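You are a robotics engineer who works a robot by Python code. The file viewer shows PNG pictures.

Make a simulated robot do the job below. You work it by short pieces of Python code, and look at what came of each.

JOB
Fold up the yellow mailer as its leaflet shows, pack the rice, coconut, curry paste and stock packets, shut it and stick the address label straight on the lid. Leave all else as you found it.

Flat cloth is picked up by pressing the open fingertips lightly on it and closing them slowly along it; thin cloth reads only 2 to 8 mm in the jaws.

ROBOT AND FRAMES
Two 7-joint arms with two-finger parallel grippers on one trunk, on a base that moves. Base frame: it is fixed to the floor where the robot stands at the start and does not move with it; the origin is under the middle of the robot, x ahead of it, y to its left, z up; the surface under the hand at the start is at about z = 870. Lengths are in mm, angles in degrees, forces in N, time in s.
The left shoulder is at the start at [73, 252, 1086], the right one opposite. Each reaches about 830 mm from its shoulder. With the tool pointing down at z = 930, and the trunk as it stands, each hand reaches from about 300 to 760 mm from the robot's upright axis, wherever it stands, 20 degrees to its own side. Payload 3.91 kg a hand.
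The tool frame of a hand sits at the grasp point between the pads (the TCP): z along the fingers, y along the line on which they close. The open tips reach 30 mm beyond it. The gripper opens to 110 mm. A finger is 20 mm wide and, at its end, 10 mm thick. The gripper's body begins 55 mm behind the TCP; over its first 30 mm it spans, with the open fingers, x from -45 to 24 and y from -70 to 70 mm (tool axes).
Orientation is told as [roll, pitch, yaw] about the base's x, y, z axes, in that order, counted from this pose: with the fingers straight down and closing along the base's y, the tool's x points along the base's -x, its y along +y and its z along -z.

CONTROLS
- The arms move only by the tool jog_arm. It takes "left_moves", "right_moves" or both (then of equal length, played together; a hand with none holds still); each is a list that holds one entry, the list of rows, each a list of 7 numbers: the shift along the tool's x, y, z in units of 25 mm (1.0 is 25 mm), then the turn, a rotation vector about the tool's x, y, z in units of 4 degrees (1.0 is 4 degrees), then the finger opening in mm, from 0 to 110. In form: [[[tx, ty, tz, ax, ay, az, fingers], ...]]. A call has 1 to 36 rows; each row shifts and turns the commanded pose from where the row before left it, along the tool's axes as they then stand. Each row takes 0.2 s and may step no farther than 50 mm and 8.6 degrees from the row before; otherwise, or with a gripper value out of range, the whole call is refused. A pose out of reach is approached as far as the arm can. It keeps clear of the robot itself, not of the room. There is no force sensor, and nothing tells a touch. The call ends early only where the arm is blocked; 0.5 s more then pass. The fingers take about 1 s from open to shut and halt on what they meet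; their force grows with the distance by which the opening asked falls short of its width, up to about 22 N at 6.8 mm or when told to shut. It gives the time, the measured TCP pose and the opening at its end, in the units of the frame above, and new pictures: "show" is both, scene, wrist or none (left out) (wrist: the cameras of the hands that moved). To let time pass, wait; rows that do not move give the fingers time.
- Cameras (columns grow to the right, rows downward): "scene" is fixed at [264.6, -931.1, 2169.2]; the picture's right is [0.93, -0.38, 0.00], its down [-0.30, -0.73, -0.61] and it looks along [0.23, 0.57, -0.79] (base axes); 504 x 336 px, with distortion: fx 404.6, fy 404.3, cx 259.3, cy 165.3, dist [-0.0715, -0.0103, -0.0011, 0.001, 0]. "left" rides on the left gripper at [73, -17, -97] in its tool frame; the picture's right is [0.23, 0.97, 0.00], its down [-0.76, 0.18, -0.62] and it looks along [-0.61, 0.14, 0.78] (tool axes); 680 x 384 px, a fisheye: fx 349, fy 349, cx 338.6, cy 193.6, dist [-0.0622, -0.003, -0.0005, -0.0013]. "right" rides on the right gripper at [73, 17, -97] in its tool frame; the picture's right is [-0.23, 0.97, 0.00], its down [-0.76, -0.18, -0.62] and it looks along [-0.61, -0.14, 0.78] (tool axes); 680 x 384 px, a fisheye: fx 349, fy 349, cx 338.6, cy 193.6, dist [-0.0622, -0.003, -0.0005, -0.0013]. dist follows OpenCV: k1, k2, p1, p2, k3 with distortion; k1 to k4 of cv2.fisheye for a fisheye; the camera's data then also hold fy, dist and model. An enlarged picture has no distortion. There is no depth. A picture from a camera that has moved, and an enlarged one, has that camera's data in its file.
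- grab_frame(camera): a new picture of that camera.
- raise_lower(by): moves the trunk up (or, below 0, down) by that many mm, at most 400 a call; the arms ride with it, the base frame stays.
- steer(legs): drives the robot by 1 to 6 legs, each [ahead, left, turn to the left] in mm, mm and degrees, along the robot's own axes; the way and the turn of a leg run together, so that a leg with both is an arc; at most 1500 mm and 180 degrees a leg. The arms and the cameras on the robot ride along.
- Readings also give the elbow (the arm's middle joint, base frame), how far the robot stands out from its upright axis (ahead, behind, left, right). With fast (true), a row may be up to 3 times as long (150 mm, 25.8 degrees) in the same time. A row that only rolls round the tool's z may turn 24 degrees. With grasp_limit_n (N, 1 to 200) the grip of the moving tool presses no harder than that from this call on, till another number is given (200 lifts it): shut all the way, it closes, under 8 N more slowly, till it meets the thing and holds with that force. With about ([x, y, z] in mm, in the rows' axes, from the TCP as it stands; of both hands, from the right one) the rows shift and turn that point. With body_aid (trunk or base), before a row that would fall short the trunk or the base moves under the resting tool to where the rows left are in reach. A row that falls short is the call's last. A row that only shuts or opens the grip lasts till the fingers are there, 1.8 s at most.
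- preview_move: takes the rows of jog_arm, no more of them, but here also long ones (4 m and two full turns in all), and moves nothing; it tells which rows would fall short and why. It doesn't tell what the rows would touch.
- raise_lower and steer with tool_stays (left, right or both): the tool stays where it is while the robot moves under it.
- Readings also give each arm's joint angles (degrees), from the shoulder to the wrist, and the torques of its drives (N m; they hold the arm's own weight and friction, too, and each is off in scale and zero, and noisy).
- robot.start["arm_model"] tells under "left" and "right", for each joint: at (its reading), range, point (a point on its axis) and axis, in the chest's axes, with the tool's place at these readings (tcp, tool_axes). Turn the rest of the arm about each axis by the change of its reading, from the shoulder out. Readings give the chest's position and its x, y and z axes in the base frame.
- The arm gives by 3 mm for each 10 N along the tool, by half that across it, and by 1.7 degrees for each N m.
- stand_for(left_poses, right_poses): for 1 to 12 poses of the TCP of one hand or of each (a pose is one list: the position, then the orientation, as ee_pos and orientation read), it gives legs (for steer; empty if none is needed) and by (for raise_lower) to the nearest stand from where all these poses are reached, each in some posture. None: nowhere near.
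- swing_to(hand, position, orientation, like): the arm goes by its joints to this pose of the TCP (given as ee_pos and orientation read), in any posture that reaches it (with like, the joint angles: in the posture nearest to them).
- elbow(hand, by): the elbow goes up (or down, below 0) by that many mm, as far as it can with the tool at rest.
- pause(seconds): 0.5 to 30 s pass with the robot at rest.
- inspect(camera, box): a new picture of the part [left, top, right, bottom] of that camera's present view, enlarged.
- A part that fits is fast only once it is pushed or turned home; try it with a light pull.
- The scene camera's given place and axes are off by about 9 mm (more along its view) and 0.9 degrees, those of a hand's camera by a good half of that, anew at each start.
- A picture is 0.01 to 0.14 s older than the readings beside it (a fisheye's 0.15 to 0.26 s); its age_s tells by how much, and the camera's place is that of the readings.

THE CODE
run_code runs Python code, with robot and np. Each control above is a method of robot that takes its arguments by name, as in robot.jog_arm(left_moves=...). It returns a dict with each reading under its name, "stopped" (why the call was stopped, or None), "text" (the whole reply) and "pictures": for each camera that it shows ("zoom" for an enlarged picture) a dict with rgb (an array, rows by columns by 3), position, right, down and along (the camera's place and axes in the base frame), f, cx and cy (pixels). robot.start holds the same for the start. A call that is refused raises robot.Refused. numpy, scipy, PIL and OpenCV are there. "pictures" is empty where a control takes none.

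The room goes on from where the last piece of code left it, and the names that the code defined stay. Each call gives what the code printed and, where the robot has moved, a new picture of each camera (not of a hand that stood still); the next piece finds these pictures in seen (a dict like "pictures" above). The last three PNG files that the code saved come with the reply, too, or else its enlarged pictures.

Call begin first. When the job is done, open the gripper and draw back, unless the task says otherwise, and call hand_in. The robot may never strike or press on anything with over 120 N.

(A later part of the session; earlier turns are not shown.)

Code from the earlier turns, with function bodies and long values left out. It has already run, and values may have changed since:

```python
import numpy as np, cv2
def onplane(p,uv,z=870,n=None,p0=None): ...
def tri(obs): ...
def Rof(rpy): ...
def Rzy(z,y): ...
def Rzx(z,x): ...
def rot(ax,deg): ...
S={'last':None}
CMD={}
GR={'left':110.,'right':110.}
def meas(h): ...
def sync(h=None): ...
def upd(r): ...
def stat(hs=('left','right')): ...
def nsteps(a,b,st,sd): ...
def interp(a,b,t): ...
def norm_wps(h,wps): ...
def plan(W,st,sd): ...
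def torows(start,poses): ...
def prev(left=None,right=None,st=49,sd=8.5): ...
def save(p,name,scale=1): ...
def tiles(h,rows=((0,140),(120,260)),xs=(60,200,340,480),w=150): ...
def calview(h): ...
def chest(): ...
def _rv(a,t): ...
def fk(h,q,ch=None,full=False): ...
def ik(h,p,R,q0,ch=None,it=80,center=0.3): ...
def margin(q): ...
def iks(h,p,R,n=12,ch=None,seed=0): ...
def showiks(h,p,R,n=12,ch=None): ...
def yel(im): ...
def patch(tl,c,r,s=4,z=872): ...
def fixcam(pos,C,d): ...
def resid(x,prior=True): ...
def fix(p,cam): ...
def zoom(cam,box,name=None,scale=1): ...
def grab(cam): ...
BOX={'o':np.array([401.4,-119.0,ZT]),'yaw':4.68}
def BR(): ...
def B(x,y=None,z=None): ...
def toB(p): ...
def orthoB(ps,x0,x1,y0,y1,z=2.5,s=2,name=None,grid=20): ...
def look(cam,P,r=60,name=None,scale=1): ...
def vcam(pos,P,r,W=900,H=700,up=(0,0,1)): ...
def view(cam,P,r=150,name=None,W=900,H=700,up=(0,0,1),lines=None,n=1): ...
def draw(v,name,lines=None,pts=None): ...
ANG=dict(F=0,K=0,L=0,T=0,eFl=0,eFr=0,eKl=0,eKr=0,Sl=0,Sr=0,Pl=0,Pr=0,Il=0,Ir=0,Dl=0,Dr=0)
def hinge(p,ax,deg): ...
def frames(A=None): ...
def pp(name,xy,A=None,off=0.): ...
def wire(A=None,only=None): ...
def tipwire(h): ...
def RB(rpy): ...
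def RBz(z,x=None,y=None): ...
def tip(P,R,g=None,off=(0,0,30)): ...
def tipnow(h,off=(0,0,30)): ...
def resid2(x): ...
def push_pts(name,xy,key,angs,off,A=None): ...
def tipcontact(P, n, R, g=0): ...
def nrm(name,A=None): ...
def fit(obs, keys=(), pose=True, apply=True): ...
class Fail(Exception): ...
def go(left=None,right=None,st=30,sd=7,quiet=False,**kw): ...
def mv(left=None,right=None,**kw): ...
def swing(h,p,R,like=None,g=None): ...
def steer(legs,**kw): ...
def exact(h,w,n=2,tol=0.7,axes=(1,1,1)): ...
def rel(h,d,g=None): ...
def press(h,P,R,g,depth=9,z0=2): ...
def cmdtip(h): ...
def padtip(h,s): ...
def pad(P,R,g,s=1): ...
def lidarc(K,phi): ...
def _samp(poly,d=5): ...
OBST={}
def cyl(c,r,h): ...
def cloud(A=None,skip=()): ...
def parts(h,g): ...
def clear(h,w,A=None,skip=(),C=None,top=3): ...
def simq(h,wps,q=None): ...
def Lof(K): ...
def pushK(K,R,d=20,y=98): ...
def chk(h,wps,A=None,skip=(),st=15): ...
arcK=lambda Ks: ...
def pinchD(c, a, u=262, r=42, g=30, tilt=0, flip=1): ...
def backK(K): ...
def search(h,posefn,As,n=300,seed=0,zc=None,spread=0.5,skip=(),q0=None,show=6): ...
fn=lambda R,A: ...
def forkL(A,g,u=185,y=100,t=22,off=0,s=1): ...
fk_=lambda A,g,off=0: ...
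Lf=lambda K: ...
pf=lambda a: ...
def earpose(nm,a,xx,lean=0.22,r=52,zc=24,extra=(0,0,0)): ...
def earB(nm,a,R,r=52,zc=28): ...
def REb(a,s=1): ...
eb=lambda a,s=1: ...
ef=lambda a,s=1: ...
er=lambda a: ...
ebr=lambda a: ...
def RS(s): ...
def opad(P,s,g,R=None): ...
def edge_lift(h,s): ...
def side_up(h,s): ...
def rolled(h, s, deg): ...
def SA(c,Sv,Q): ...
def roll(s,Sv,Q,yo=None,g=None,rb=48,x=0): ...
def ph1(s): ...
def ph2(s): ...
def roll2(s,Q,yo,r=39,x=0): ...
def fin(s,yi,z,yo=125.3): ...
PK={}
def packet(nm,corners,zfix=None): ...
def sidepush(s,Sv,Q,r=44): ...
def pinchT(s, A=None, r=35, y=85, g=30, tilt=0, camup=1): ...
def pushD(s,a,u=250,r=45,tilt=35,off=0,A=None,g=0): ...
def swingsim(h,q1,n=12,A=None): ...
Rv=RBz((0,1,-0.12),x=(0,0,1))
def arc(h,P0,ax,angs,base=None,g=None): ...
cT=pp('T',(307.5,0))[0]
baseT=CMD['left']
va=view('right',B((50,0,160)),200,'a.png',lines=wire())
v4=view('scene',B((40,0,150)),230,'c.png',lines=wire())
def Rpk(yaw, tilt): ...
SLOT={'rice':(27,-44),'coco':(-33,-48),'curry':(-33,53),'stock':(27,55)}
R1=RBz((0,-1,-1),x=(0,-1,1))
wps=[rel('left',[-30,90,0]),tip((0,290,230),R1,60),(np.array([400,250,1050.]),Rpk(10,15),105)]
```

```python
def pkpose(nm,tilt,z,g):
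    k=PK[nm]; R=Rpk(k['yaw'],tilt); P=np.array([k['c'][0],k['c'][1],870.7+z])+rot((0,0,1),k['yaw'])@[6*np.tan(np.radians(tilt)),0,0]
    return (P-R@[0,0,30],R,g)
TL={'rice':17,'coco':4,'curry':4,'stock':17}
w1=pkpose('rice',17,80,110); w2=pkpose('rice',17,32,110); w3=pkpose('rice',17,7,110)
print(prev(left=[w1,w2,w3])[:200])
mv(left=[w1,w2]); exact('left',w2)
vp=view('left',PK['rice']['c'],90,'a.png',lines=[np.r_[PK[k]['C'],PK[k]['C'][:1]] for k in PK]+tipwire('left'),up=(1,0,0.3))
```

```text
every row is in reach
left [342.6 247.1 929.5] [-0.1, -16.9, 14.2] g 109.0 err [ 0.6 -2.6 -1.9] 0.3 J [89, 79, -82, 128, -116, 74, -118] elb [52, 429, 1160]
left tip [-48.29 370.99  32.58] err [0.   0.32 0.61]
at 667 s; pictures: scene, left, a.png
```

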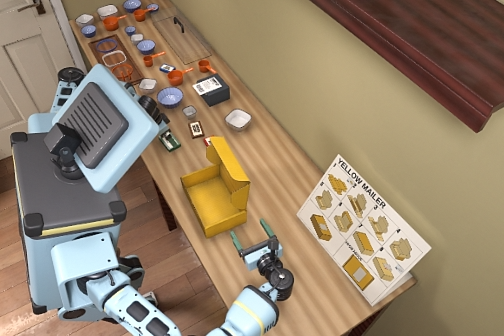

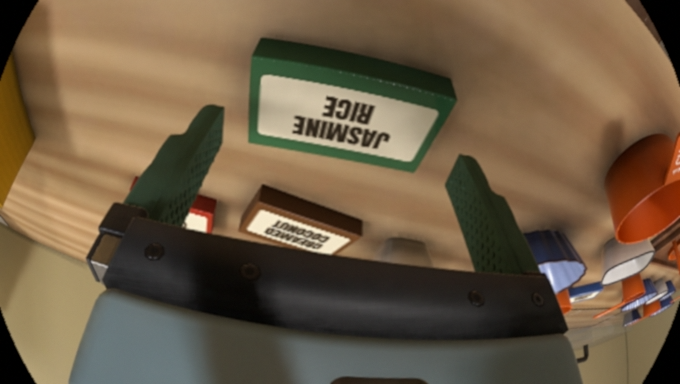

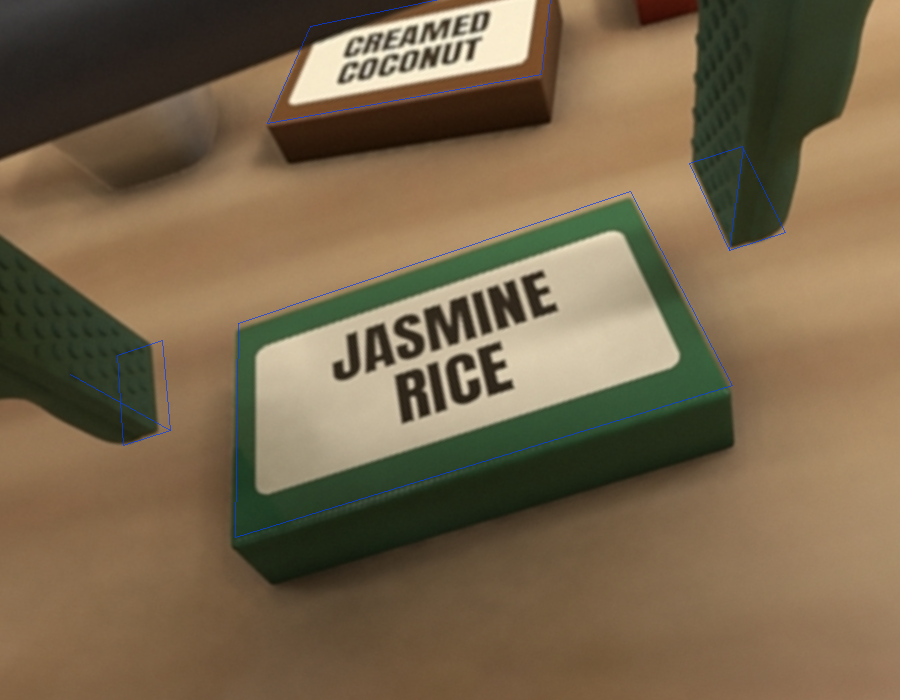

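```python
mv(left=[rel('left',[0,0,-22])],st=10); exact('left',pkpose('rice',17,6,110))
GZ={}; GZ['rice']=tipnow('left')[2]
go(left=[(None,None,100),(None,None,96),(None,None,90),(None,None,80),(None,None,60),(None,None,60)],grasp_limit_n=16)
mv(left=[rel('left',[0,0,30])],st=10)
mv(left=[rel('left',[0,0,80])],st=25)
print(GZ,tipnow('left'))
```

```text
left [343.1 253.1 910.1] [-0.1, -16.8, 14.2] g 109.0 err [ 1.2  1.9 -0.5] 0.4 J [86, 78, -83, 126, -119, 71, -118] elb [55, 426, 1155]
left tip [-48.62 370.61   6.28] err [-0.3  -0.08  0.31]
left [341.7 249.6 905.7] [-0.1, -16.8, 14.6] g 94.5 err [-0.3 -0.1  0.3] 0.2 J [86, 78, -83, 126, -120, 71, -117] elb [54, 425, 1154]
left [340.2 250.8 936.1] [-0.1, -16.8, 14.6] g 94.5 err [-1.8  1.1  0.7] 0.2 J [88, 79, -80, 128, -116, 74, -118] elb [50, 428, 1163]
left [ 341.   249.1 1016.3] [-0.1, -16.8, 14.6] g 94.5 err [-1.  -0.6  0.9] 0.2 J [97, 80, -75, 129, -105, 84, -121] elb [49, 431, 1183]
{'rice': np.float64(6.280458816456188)} [-49.36 370.22 116.88]
at 673 s; pictures: scene, left
```

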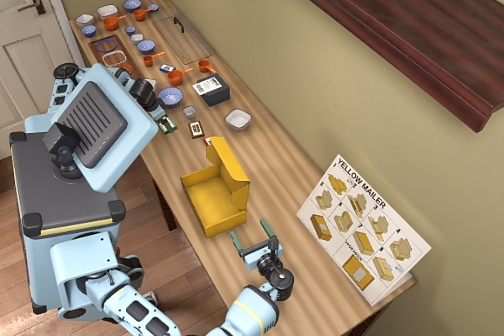

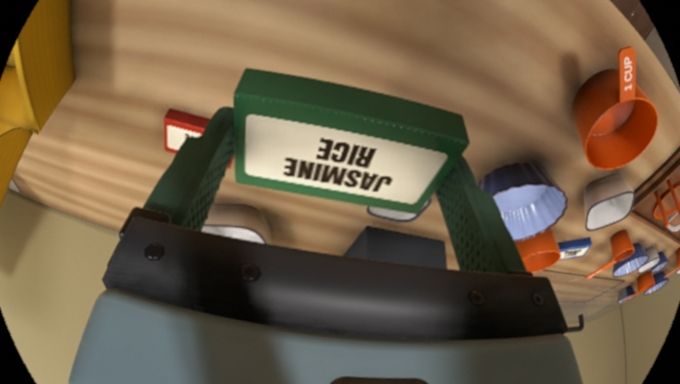

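```python
def place_wps(nm,dy=0):
    x,y=SLOT[nm]; R=Rpk(BOX['yaw'],TL[nm]); x+=6*np.tan(np.radians(TL[nm])); x0=min(x,-30)
    return [tip((-35,230,125),R),tip((-35,y,125),R),tip((x0+(x-x0)*0.4,y,55),R),tip((x,y,GZ[nm]+2.4+12),R)],tip((x,y,GZ[nm]+2.4+0.3),R)
SLOT['rice']=(27,-42)
wps,wf=place_wps('rice'); GR['left']=60
chk('left',[(p,R,95) for p,R,g in wps+[wf]],skip=('rice',))
mv(left=wps[:2]); mv(left=wps[2:],st=15); exact('left',wps[-1])
va=view('right',B((10,-20,60)),150,'a.png',lines=wire())
```

```text
chk left 40 [(3.8, 'tip+', 'base', 39), (3.8, 'tip-', 'base', 39), (11.2, 'body', 'Ir', 39), (11.2, 'body', 'Pr', 39), (12.1, 'body', 'Dr', 38), (12.3, 'fin-', 'Ir', 35)]
left [ 384.3 -159.2 1023. ] [-0.1, -17.1, 3.9] g 94.5 err [-0.3  0.3 -1.4] 0.3 J [105, 8, -82, 107, -110, 100, -85] elb [319, 142, 1166]
left [ 448.2 -154.   921.1] [-0.2, -17.1, 3.9] g 94.5 err [-0.1  0.9  1. ] 0.4 J [98, 8, -90, 92, -120, 86, -95] elb [311, 139, 1117]
left tip [ 29.37 -42.54  19.63] err [ 0.52 -0.37 -1.07]
at 680 s; pictures: scene, left, a.png
```

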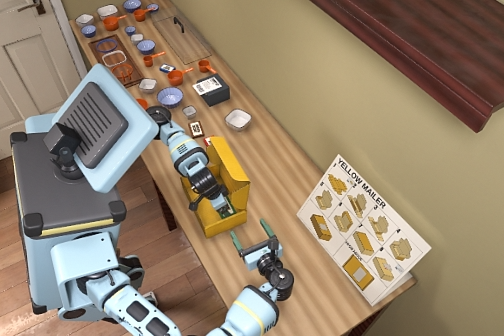

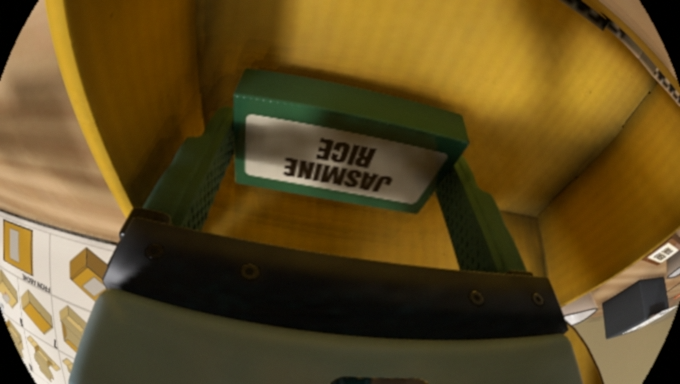

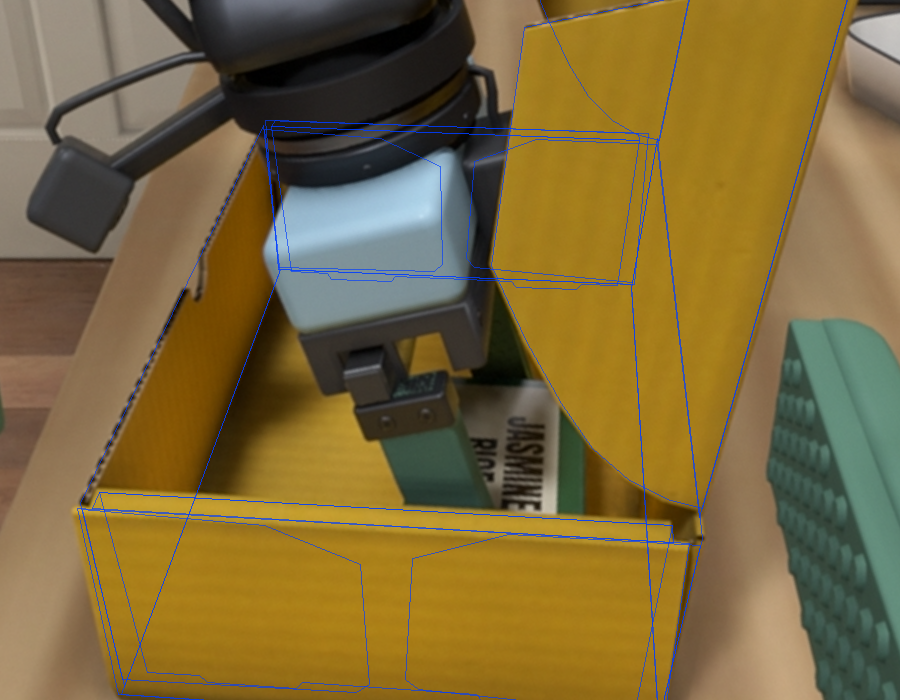

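```python
mv(left=[rel('left',[0,0,-11.5])],st=5); print(tipnow('left'))
GR['left']=94; go(left=[(None,None,98),(None,None,102),(None,None,102)])
mv(left=[rel('left',[-4,0,24])],st=10)
R=CMD['left'][1]
mv(left=[tip((-10,-42,70),R),tip((-35,-40,125),R)])
upd(robot.pause(seconds=0.5))
va=view('left',B((10,-20,10)),130,'a.png',lines=wire(only=['base']),up=(1,0,0.3))
OBST.pop('rice',None)
w1=pkpose('coco',4,110,100); w2=pkpose('coco',4,28,100)
wps=[tip((-35,230,130),R),w1,w2]; chk('left',wps,skip=('coco',))
mv(left=wps); exact('left',w2)
vp=view('left',PK['coco']['c'],90,'b.png',lines=[np.r_[PK[k]['C'],PK[k]['C'][:1]] for k in ('coco','curry')]+tipwire('left'),up=(1,0,0.3))
```

```text
left [ 448.4 -155.3  908.4] [-0.1, -17.0, 3.9] g 94.5 err [ 0.7  0.1 -1. ] 0.3 J [97, 7, -91, 92, -120, 86, -95] elb [312, 139, 1111]
[ 28.93 -42.46   9.01]
left [ 448.4 -155.4  908.2] [-0.2, -17.0, 4.4] g 102.4 err [ 0.7 -0.  -1.2] 0.3 J [97, 7, -91, 91, -121, 86, -94] elb [312, 139, 1111]
left [ 444.7 -155.4  932.9] [-0.2, -17.0, 4.4] g 102.4 err [ 1.   0.3 -0.5] 0.3 J [99, 7, -90, 93, -119, 88, -94] elb [314, 138, 1123]
left [ 384.4 -158.8 1024.1] [-0.2, -17.0, 4.5] g 102.4 err [-0.1 -1.3 -0.3] 0.4 J [106, 8, -83, 107, -110, 99, -84] elb [321, 140, 1168]
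chk left 39 [(16.3, 'tip-', 'curry', 38), (27.3, 'tip+', 'table', 38), (44.4, 'fin-', 'curry', 38), (48.0, 'tip+', 'Il', 6), (48.0, 'tip+', 'Pl', 6), (48.3, 'tip+', 'Sl', 7)]
left [472.4 276.4 927.8] [0.0, -4.0, -3.3] g 100.2 err [ 0.4  0.8 -0.8] 0.2 J [94, 57, -79, 86, -100, 83, -158] elb [170, 375, 1139]
left tip [ 76.12 385.1   27.17] err [-0.64 -0.38 -0.83]
at 691 s; pictures: scene, left, a.png, b.png
```

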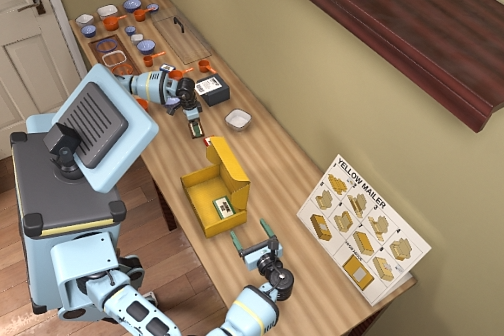

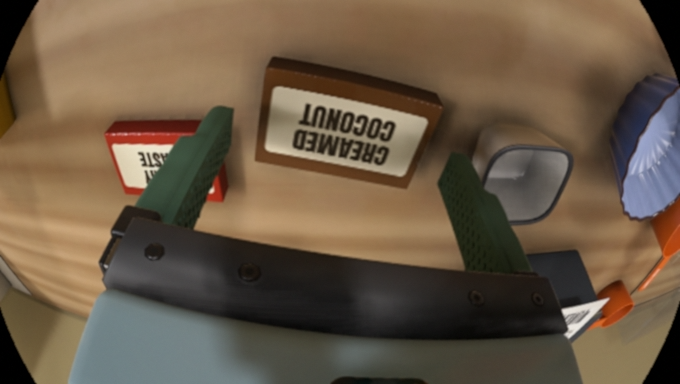

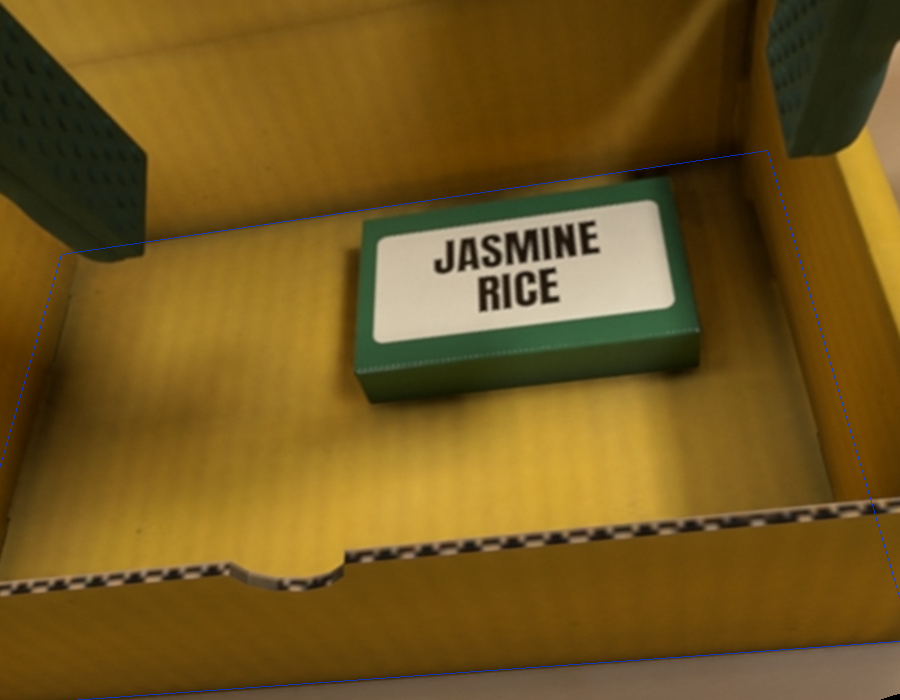

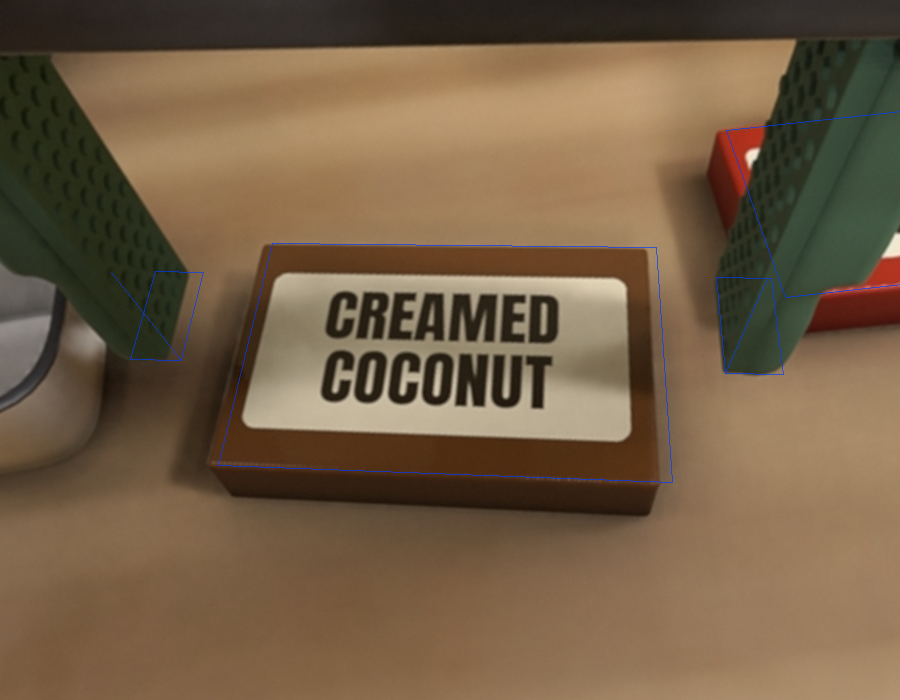

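```python
mv(left=[rel('left',[0,0.7,-19],97)],st=10); w=pkpose('coco',4,4.5,97); exact('left',(w[0]+[0,0.7,0],w[1],97))
GZ['coco']=tipnow('left')[2]
go(left=[(None,None,92),(None,None,88),(None,None,82),(None,None,70),(None,None,55),(None,None,55)],grasp_limit_n=16)
mv(left=[rel('left',[0,0,30])],st=10)
mv(left=[rel('left',[-20,-10,85])],st=25)
SLOT['coco']=(-35,-46)
wps,wf=place_wps('coco'); OBST.pop('coco',None)
chk('left',[(p,R,86) for p,R,g in wps+[wf]])
mv(left=wps[:2]); mv(left=wps[2:3],st=15); exact('left',tip((-34.6,-46,36),wps[2][1]))
va=view('left',B((-20,-40,10)),110,'a.png',lines=wire(only=['base']),up=(1,0,0.3))
```

```text
left [470.9 277.5 909.4] [0.0, -4.0, -3.0] g 97.4 err [-0.2  0.9 -0.7] 0.1 J [94, 57, -81, 86, -100, 80, -158] elb [166, 376, 1136]
left tip [ 78.72 386.41   5.67] err [1.86 0.42 1.17]
left [473.4 275.8 904.7] [0.0, -4.0, -3.1] g 84.1 err [ 0.9 -0.8 -1.2] 0.0 J [93, 56, -81, 85, -101, 80, -159] elb [172, 377, 1135]
left [472.4 276.6 935.8] [0.0, -3.9, -2.9] g 84.1 err [-0.1  0.  -0.1] 0.2 J [96, 57, -80, 87, -99, 84, -158] elb [169, 377, 1142]
left [ 454.9  264.8 1022. ] [0.0, -3.9, -2.9] g 84.1 err [ 1.6 -0.4  1.1] 0.2 J [103, 60, -76, 94, -95, 94, -154] elb [158, 387, 1172]
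chk left 40 [(5.4, 'tip+', 'base', 39), (5.4, 'tip-', 'base', 39), (12.8, 'fin-', 'Ir', 36), (12.8, 'fin-', 'Pr', 36), (16.3, 'body', 'Pr', 39), (16.3, 'fin-', 'eFr', 37)]
left [ 392.3 -165.4 1025.7] [0.2, -3.9, 4.0] g 84.1 err [ 0.7 -2.4  0.1] 0.2 J [107, 6, -81, 96, -97, 98, -92] elb [322, 135, 1170]
left [ 389.8 -161.1  953.8] [0.1, -3.9, 3.9] g 84.1 err [-2.2  1.9 -1.8] 0.3 J [101, 8, -87, 97, -104, 93, -92] elb [318, 140, 1135]
left tip [-35.31 -47.26  37.17] err [-0.56 -1.4   1.17]
at 704 s; pictures: scene, left, a.png
```

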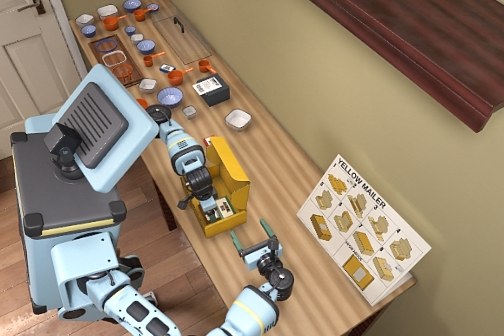

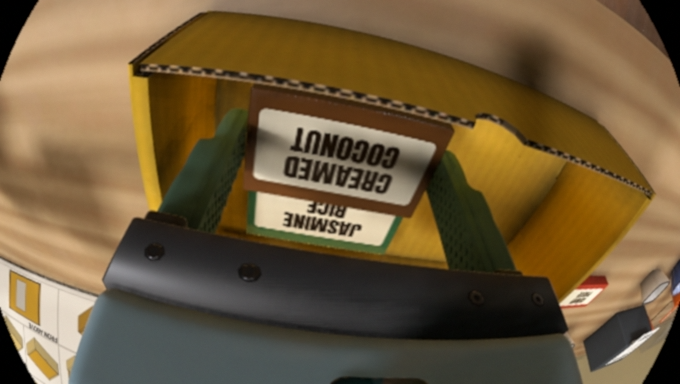

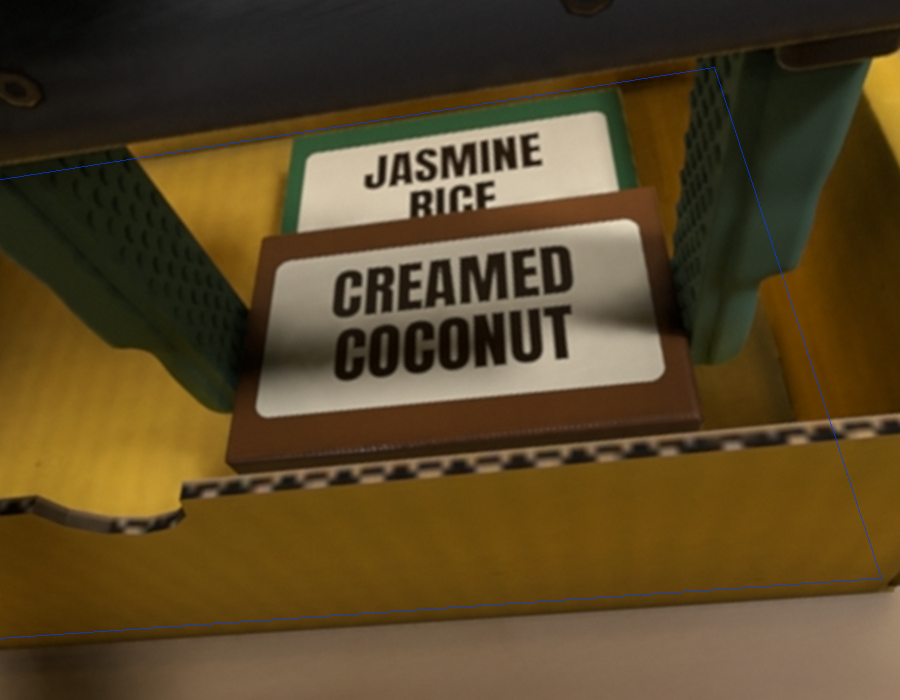

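```python
mv(left=[rel('left',[0,0,-20])],st=8); z=tipnow('left')[2]; print(tipnow('left'))
mv(left=[rel('left',[0,0,7.0-z])],st=4); print(tipnow('left'))
GR['left']=84; go(left=[(None,None,89),(None,None,93),(None,None,93)])
mv(left=[rel('left',[0,0,24])],st=10)
R=CMD['left'][1]
mv(left=[tip((-35,-40,125),R)])
upd(robot.pause(seconds=0.5))
va=view('left',B((0,-20,10)),130,'a.png',lines=wire(only=['base']),up=(1,0,0.3))
w1=pkpose('curry',4,110,92); w2=pkpose('curry',4,28,92)
wps=[tip((-35,230,130),R),w1,w2]; chk('left',wps,skip=('curry',))
mv(left=wps); exact('left',w2)
vp=view('left',PK['curry']['c'],90,'b.png',lines=[np.r_[PK[k]['C'],PK[k]['C'][:1]] for k in ('curry',)]+tipwire('left'),up=(1,0,0.3))
```

```text
left [ 391.2 -164.6  915.2] [0.1, -3.9, 4.1] g 84.1 err [-1.5 -0.4 -2.4] 0.1 J [98, 7, -90, 94, -107, 89, -93] elb [312, 137, 1115]
[-35.52 -47.49  14.57]
left [ 391.  -165.5  909.7] [0.1, -4.0, 3.9] g 84.1 err [-1.7 -1.3 -0.4] 0.2 J [97, 7, -90, 94, -108, 89, -93] elb [314, 133, 1114]
[-35.74 -48.38   9.07]
left [ 391.1 -165.5  909.4] [0.1, -4.0, 3.9] g 93.5 err [-1.6 -1.3 -0.7] 0.2 J [97, 7, -90, 94, -108, 89, -93] elb [314, 133, 1114]
left [ 391.5 -166.6  934.6] [0.1, -4.0, 3.9] g 93.5 err [-1.2 -2.4  0.5] 0.2 J [99, 7, -89, 95, -105, 91, -93] elb [315, 134, 1125]
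left [ 391.4 -154.8 1024.5] [0.1, -4.0, 3.9] g 93.5 err [ 0.3  2.2 -1.1] 0.2 J [107, 8, -82, 98, -97, 98, -92] elb [322, 141, 1173]
chk left 36 [(27.3, 'tip+', 'table', 35), (27.3, 'tip-', 'table', 35), (30.9, 'block', 'Dl', 8), (40.3, 'block', 'T', 5), (46.2, 'wrist', 'T', 0), (49.8, 'body', 'Dl', 5)]
left [505.7 174.9 927. ] [0.4, -3.9, 5.2] g 92.0 err [-5.5  1.5 -1.6] 0.5 J [97, 44, -81, 85, -103, 86, -139] elb [226, 328, 1131]
left tip [108.93 279.37  27.47] err [ 0.58 -1.77 -0.53]
at 715 s; pictures: scene, left, a.png, b.png
```

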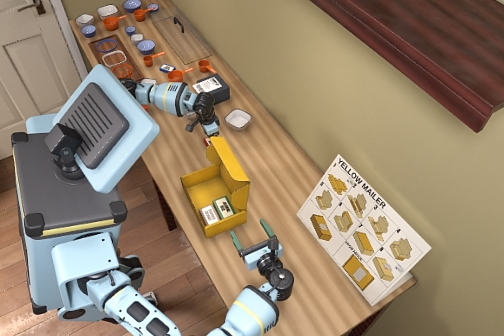

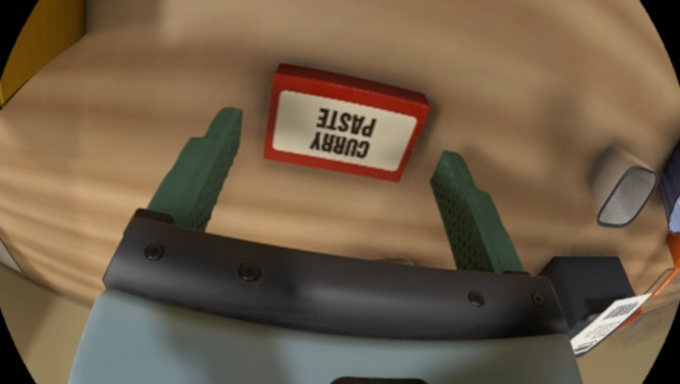

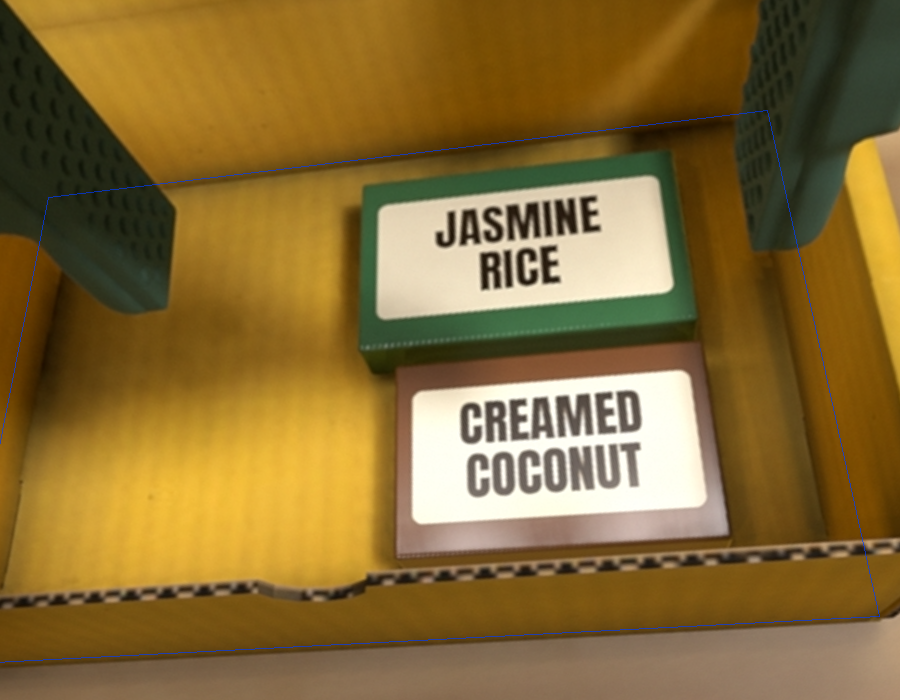

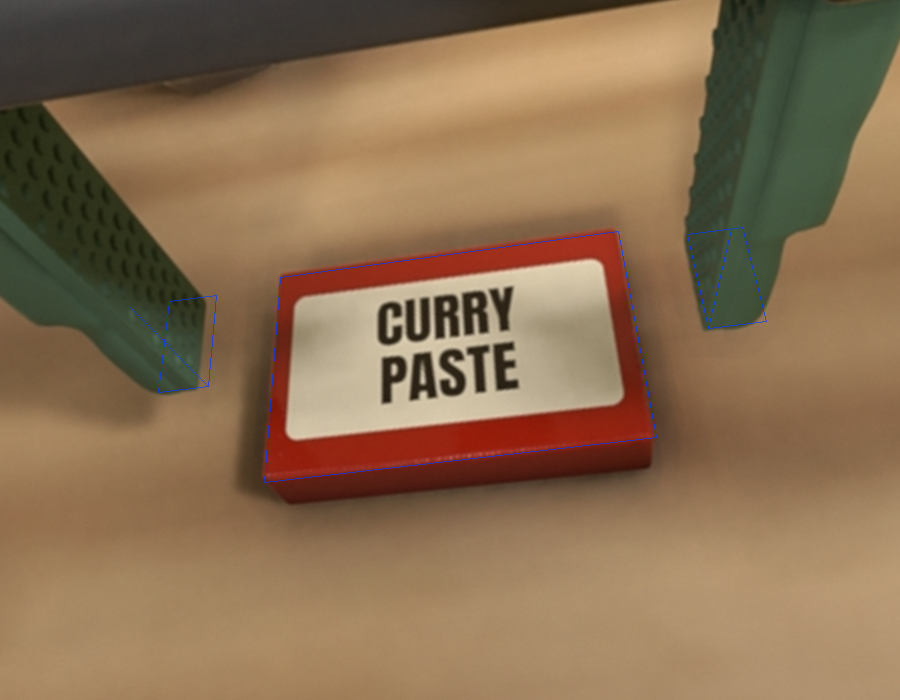

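```python
mv(left=[rel('left',[0,0,-19],90)],st=10); w=pkpose('curry',4,4.5,90); exact('left',w)
go(left=[(None,None,84),(None,None,78),(None,None,72),(None,None,60),(None,None,45),(None,None,45)],grasp_limit_n=16)
GZ['curry']=tipnow('left')[2]; print(tipnow('left'))
mv(left=[rel('left',[0,0,30])],st=10)
mv(left=[rel('left',[-30,0,85])],st=25)
SLOT['curry']=(-33,52)
wps,wf=place_wps('curry'); OBST.pop('curry',None)
chk('left',[(p,R,76) for p,R,g in wps+[wf]])
mv(left=wps[:2]); mv(left=wps[2:],st=15); exact('left',wps[-1])
z=tipnow('left')[2]; mv(left=[rel('left',[0,0,GZ['curry']+2.2-z])],st=4); print(tipnow('left'))
va=view('left',B((-20,40,10)),110,'a.png',lines=wire(only=['base']),up=(1,0,0.3))
```

```text
left [512.  174.6 911.1] [0.3, -3.9, 5.5] g 90.0 err [-2.8  1.7  0.6] 0.3 J [96, 42, -81, 82, -104, 84, -139] elb [233, 321, 1126]
left tip [110.22 280.64   4.17] err [ 1.78 -0.37 -0.33]
left [513.1 173.  904.8] [0.3, -3.9, 5.5] g 74.0 err [-0.4 -1.5 -1.1] 0.3 J [95, 42, -82, 82, -104, 83, -139] elb [232, 323, 1117]
[110.32 280.63   4.17]
left [512.3 172.9 934.4] [0.3, -3.9, 5.5] g 74.0 err [-1.2 -1.6 -1.5] 0.3 J [98, 43, -80, 83, -102, 86, -139] elb [231, 324, 1132]
left [ 482.9  171.1 1019.1] [0.3, -3.9, 5.6] g 74.0 err [-0.7 -1.3 -1.8] 0.3 J [104, 47, -78, 93, -97, 95, -134] elb [219, 342, 1169]
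chk left 30 [(3.8, 'tip+', 'base', 29), (3.8, 'tip-', 'base', 29), (11.8, 'fin+', 'Il', 26), (11.8, 'fin+', 'Pl', 26), (14.1, 'body', 'Il', 29), (14.1, 'body', 'Pl', 29)]
left [ 382.9  -65.  1026.8] [0.2, -3.7, 4.1] g 74.0 err [-1.6  0.3  1.2] 0.4 J [105, 23, -79, 110, -96, 100, -95] elb [298, 227, 1164]
left [384.2 -64.4 920. ] [0.0, -4.0, 4.1] g 74.0 err [-2.7  0.7  0.8] 0.0 J [96, 24, -88, 108, -108, 90, -96] elb [286, 232, 1115]
left tip [-32.6   52.21  18.07] err [-0.03  0.21 -0.5 ]
left [385.5 -65.5 908.6] [0.0, -3.9, 4.1] g 74.0 err [-3.1 -1.1  1.8] 0.1 J [95, 24, -89, 107, -109, 89, -97] elb [285, 230, 1104]
[-34.09  51.71   7.97]
at 729 s; pictures: scene, left, a.png
```

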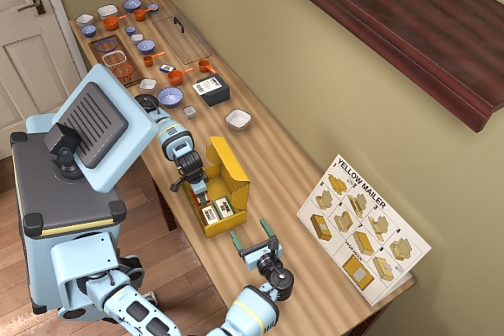

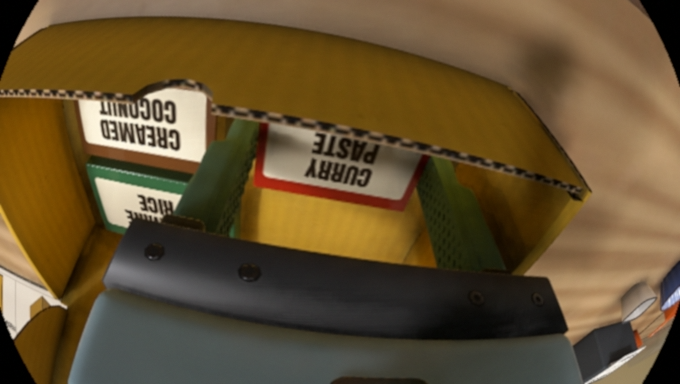

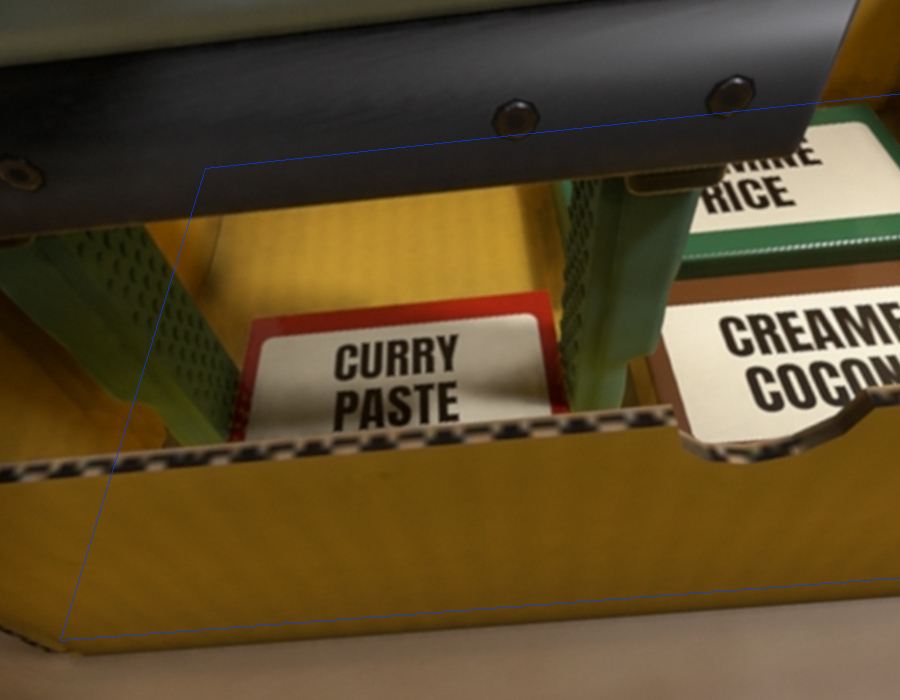

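```python
mv(left=[rel('left',[0,0,-1.2])],st=4)
GR['left']=74; go(left=[(None,None,78),(None,None,82),(None,None,82)])
mv(left=[rel('left',[0,0,24])],st=10)
R=CMD['left'][1]
mv(left=[tip((-38,45,130),R)])
upd(robot.pause(seconds=0.5))
va=view('left',B((0,0,10)),150,'a.png',lines=wire(only=['base']),up=(1,0,0.3))
mv(left=[tip((-45,230,140),R),(np.array([400,230,1090.]),Rpk(20,15),100)],right=[tip((-60,-270,230),Rv,60),tip((-110,-250,240),Rv,60)])
print(S['last']['text'][:1500])
```

```text
left [385.6 -65.4 908.4] [0.2, -4.0, 4.1] g 74.0 err [-3.  -1.   2.8] 0.2 J [95, 23, -89, 107, -109, 89, -97] elb [285, 230, 1104]
left [385.9 -65.4 905.4] [0.1, -3.9, 4.2] g 82.5 err [-2.7 -1.  -0.2] 0.2 J [95, 23, -89, 107, -109, 89, -97] elb [286, 231, 1109]
left [387.  -64.2 927.4] [0.3, -4.0, 4.1] g 82.5 err [-1.6  0.2 -2.2] 0.3 J [97, 24, -87, 108, -106, 91, -97] elb [290, 231, 1122]
left [ 382.   -72.4 1030. ] [0.3, -4.0, 4.1] g 82.5 err [-0.   0.1 -0.6] 0.3 J [106, 22, -80, 110, -95, 99, -94] elb [296, 221, 1168]
left [ 400.7  228.4 1089.5] [-0.2, -14.7, 20.3] g 100.4 err [ 0.7 -1.6 -0.5] 0.4 J [107, 66, -71, 116, -98, 98, -116] elb [130, 402, 1192]
right [ 336.  -401.3 1113.5] [0.8, 83.1, -85.2] g 59.6 err [ 0.3  0.1 -0.8] 0.2 J [93, 90, -82, 119, -8, 60, -96] elb [78, -730, 1186]
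clock: 735.6
left_ee_pos: [400.7, 228.4, 1089.5]
left_orientation: [-0.2, -14.7, 20.3]
left_gripper_width: 100.4
left_joint angles: [107.2, 65.9, -70.9, 116.2, -97.8, 98.5, -116.2]
left_joint torques: [12.3, 0.07, 7.97, -0.76, -0.47, -0.12, 0.0]
left_elbow: [129.8, 402.4, 1192.5]
right_ee_pos: [336.0, -401.3, 1113.5]
right_orientation: [0.8, 83.1, -85.2]
right_gripper_width: 59.6
right_joint angles: [92.6, 90.5, -82.1, 119.3, -7.7, 59.7, -96.5]
right_joint torques: [9.12, 4.03, 7.65, 1.33, 0.77, 0.32, 0.0]
right_elbow: [77.8, -729.8, 1186.3]
left joints allow a turn about the tool's z of: [50.0, -290.0]
right joints allow a turn about the tool's z of: [260.0, -70.0]
trunk travel left (down, up): [-449.0, 66.0]
robot x, y, heading: [-40.5, -154.6, 4.3]
stands out: [499.0, 280.0, 617.0, 650.0]
chest position: [-10.8, -151.6, 1199.0]
chest axes: [[0.9325, 0.073, -0.3538], [-0.0781, 0.9969, 0.0], [0.3527, 0.0277, 0.9353]]
at 736 s; pictures: scene, right, left, a.png
```

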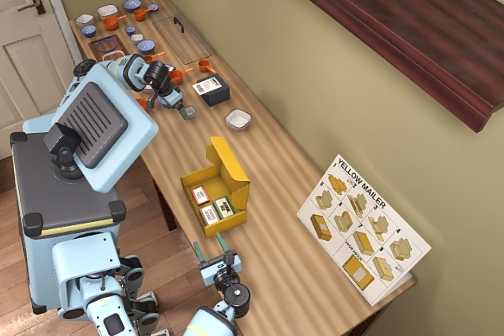

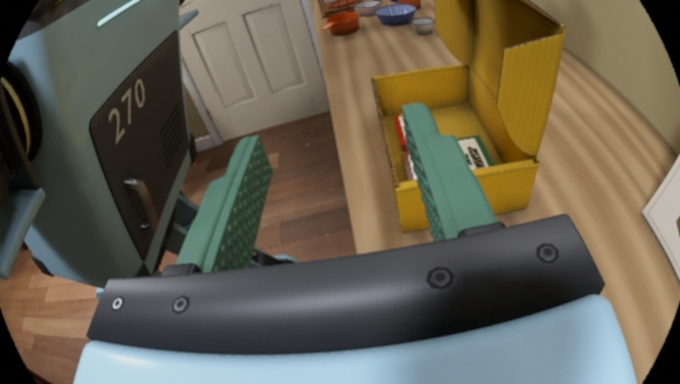

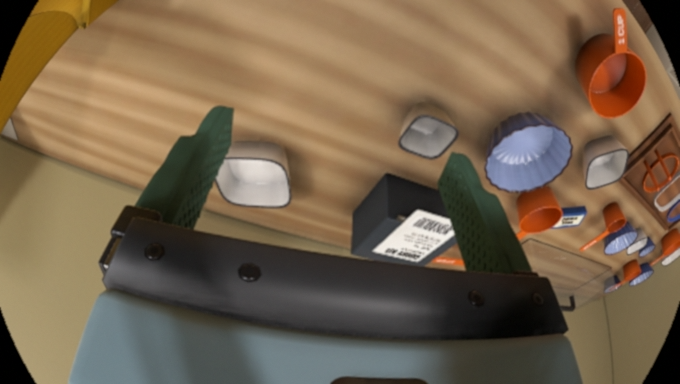

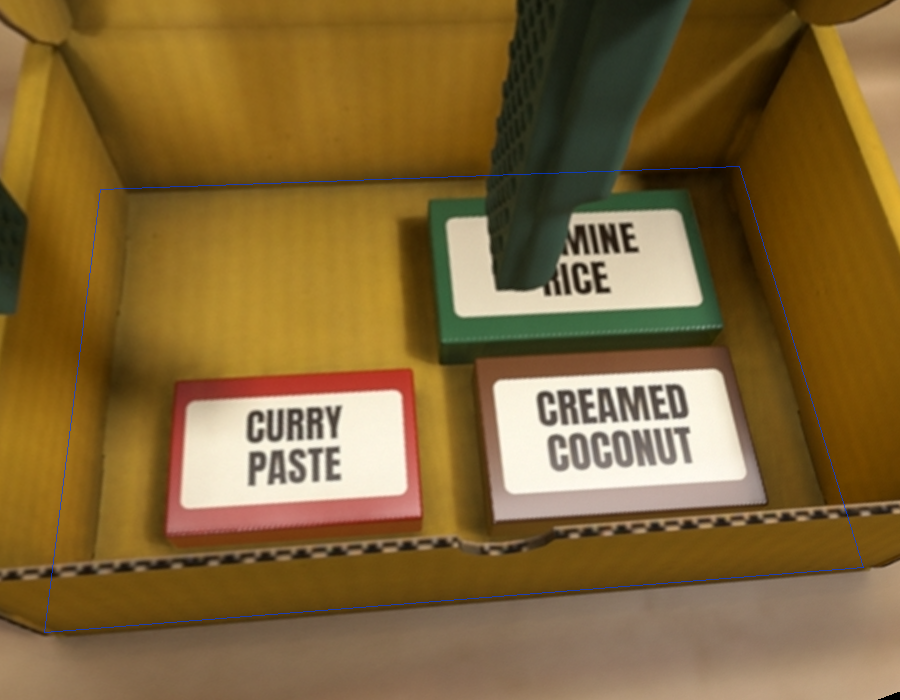

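```python
steer([[-15,230,0]])
upd(robot.pause(seconds=0.5)); sync()
vl1=view('left',(620,470,940),130,'a.png',up=(0,0,1))
vs1=view('left',(465,730,880),130,'b.png',up=(0,0,1))
steer([[-15,220,0]])
upd(robot.pause(seconds=0.5)); sync()
vl2=view('left',(620,470,940),130,None,up=(0,0,1))
vs2=view('left',(465,730,880),160,'c.png',up=(1,0,0.3))
stat(); print(S['last']['robot x, y, heading'])
```

```text
base [-69.5, 71.7, 4.4] chest [-42.6, 75.4, 1197.9] tips [ -9.47 573.37 190.81] [-124.88  -22.09  239.14]
base [-102.8, 286.2, 4.3] chest [-73.5, 293.0, 1199.2] tips [-24.22 790.29 190.11] [-140.5   195.29  239.74]
left [ 337.   669.3 1089.9] [-0.2, -14.9, 19.9] g 100.4 err [0. 0. 0.] 0.0 J [107, 66, -71, 116, -98, 98, -116] elb [66, 846, 1191]
right [ 273.    40.2 1114. ] [0.9, 83.0, -85.2] g 59.6 err [0. 0. 0.] 0.0 J [93, 90, -82, 119, -8, 60, -96] elb [19, -290, 1188]
[-102.8, 286.3, 4.3]
at 742 s; pictures: scene, right, left, a.png, b.png, c.png
```

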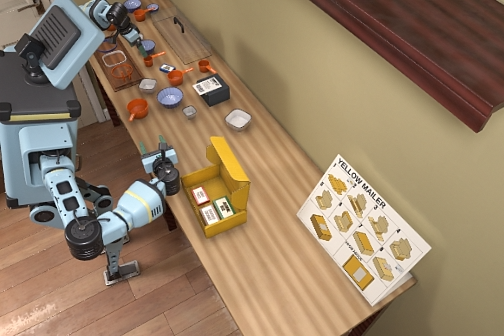

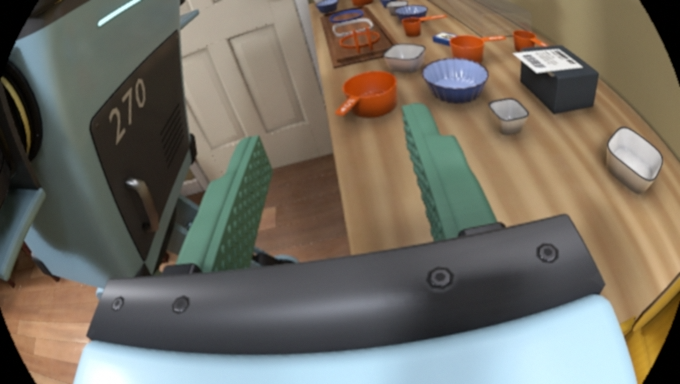

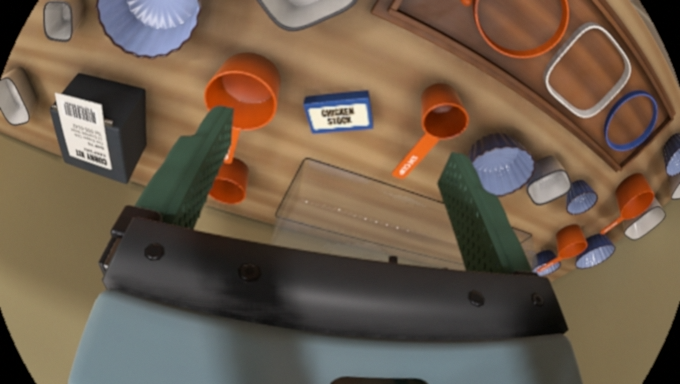

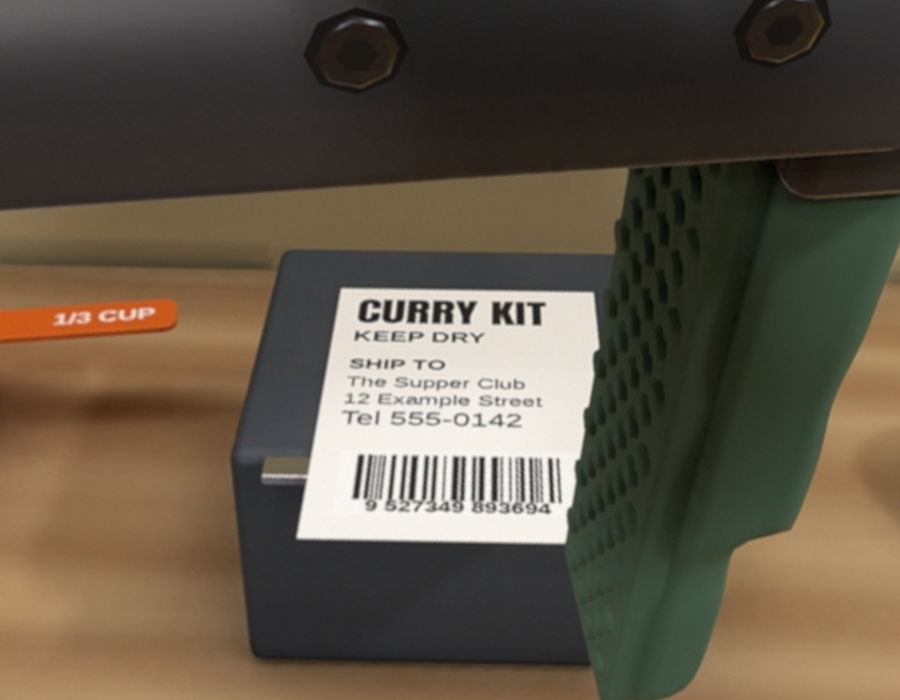

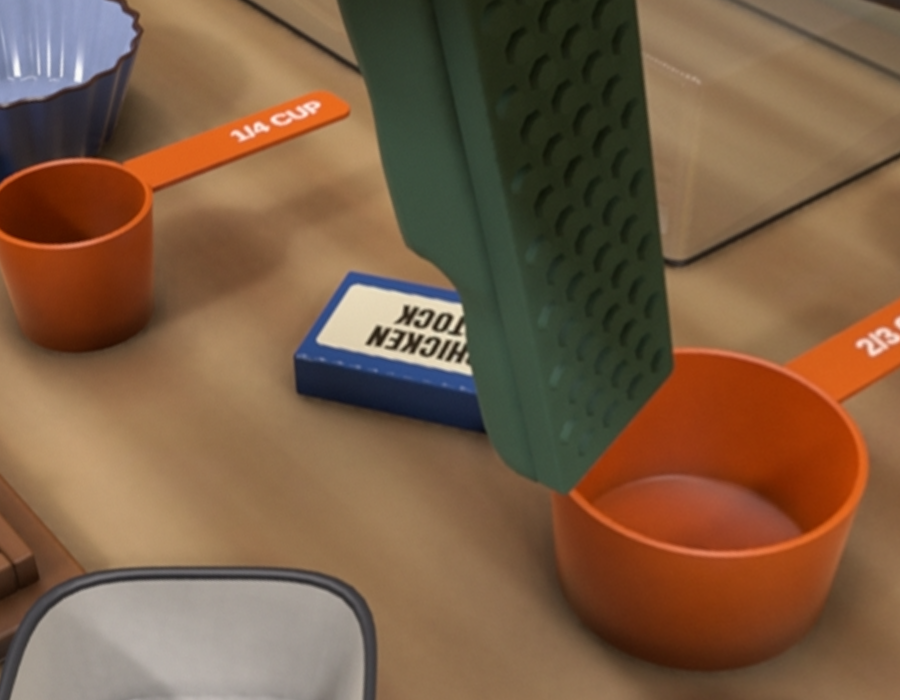

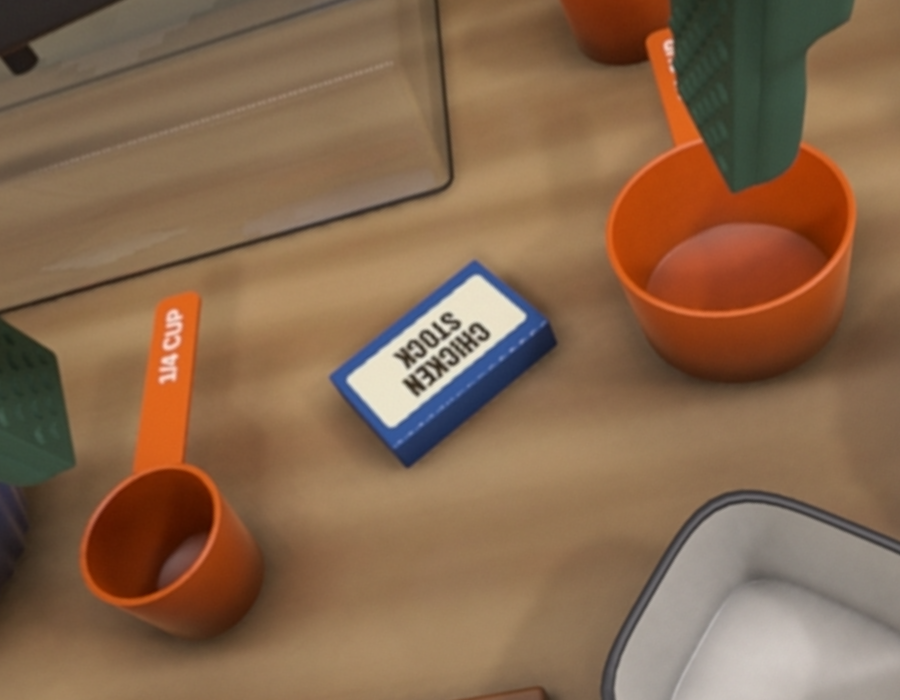

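```python
print(tri([(vs2,(331,376)),(vs1,(350,271))]),tri([(vs2,(392,447)),(vs1,(296,357))]),tri([(vs2,(407,467)),(vs1,(297,394))]))
packet('stock',[[(vs2,(331,376)),(vs1,(350,271))],[(vs2,(476,260))],[(vs2,(548,321))],[(vs2,(392,447)),(vs1,(296,357))]])
print(PK['stock'])
print('1/4 handle',tri([(vs2,(180,296)),(vs1,(338,103))]),'1/4 rim',tri([(vs2,(155,537)),(vs1,(73,203))]),'2/3 rim',tri([(vs2,(732,227)),(vs1,(710,452))]),'glass corner',tri([(vs2,(448,187)),(vs1,(680,263))]))
print(onplane(vs2,(611,245),920),onplane(vs2,(853,210),920))
vo=view('left',(400,1050,880),400,'a.png',up=(0,0,1),n=2)
draw(vl2,'b.png')
vq=view('scene',(380,950,880),450,'c.png',n=2)
```

```text
(array([454.15, 771.56, 886.59]), [0.14227512115536262, 0.14227512115531543]) (array([423.8 , 745.28, 883.56]), [0.6079060159679345, 0.6079060159677638]) (array([422.86, 744.18, 871.23]), [0.6562801650137927, 0.6562801650137443])
stock [np.float64(886.6), np.float64(883.6)] [462.07 732.95 885.07] {'L': 68.6, 'W': 43.2, 'H': 14.4, 'yaw': 42.1} box [ 97.64 842.6   14.37]
{'c': array([462.07, 732.95, 885.07]), 'L': np.float64(68.6294332679135), 'W': np.float64(43.16504531417972), 'H': np.float64(14.37381853608133), 'yaw': np.float64(42.09015740331106), 'C': array([[455.18, 772.93, 885.07],
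       [501.16, 721.73, 885.07],
       [468.98, 693.24, 885.07],
       [422.96, 743.91, 885.07]])}
1/4 handle (array([478.58, 825.4 , 911.68]), [0.6350106446521289, 0.6350106446522803]) 1/4 rim (array([383.04, 809.21, 911.29]), [1.1183643519798179, 1.1183643519797817]) 2/3 rim (array([478.02, 628.65, 911.25]), [0.634127623599776, 0.6341276235995466]) glass corner (array([556.28, 742.54, 871.3 ]), [0.5951582846259388, 0.5951582846261237])
[468.71 664.82 920.  ] [469.67 593.78 920.  ]
at 742 s; pictures: a.png, b.png, c.png
```

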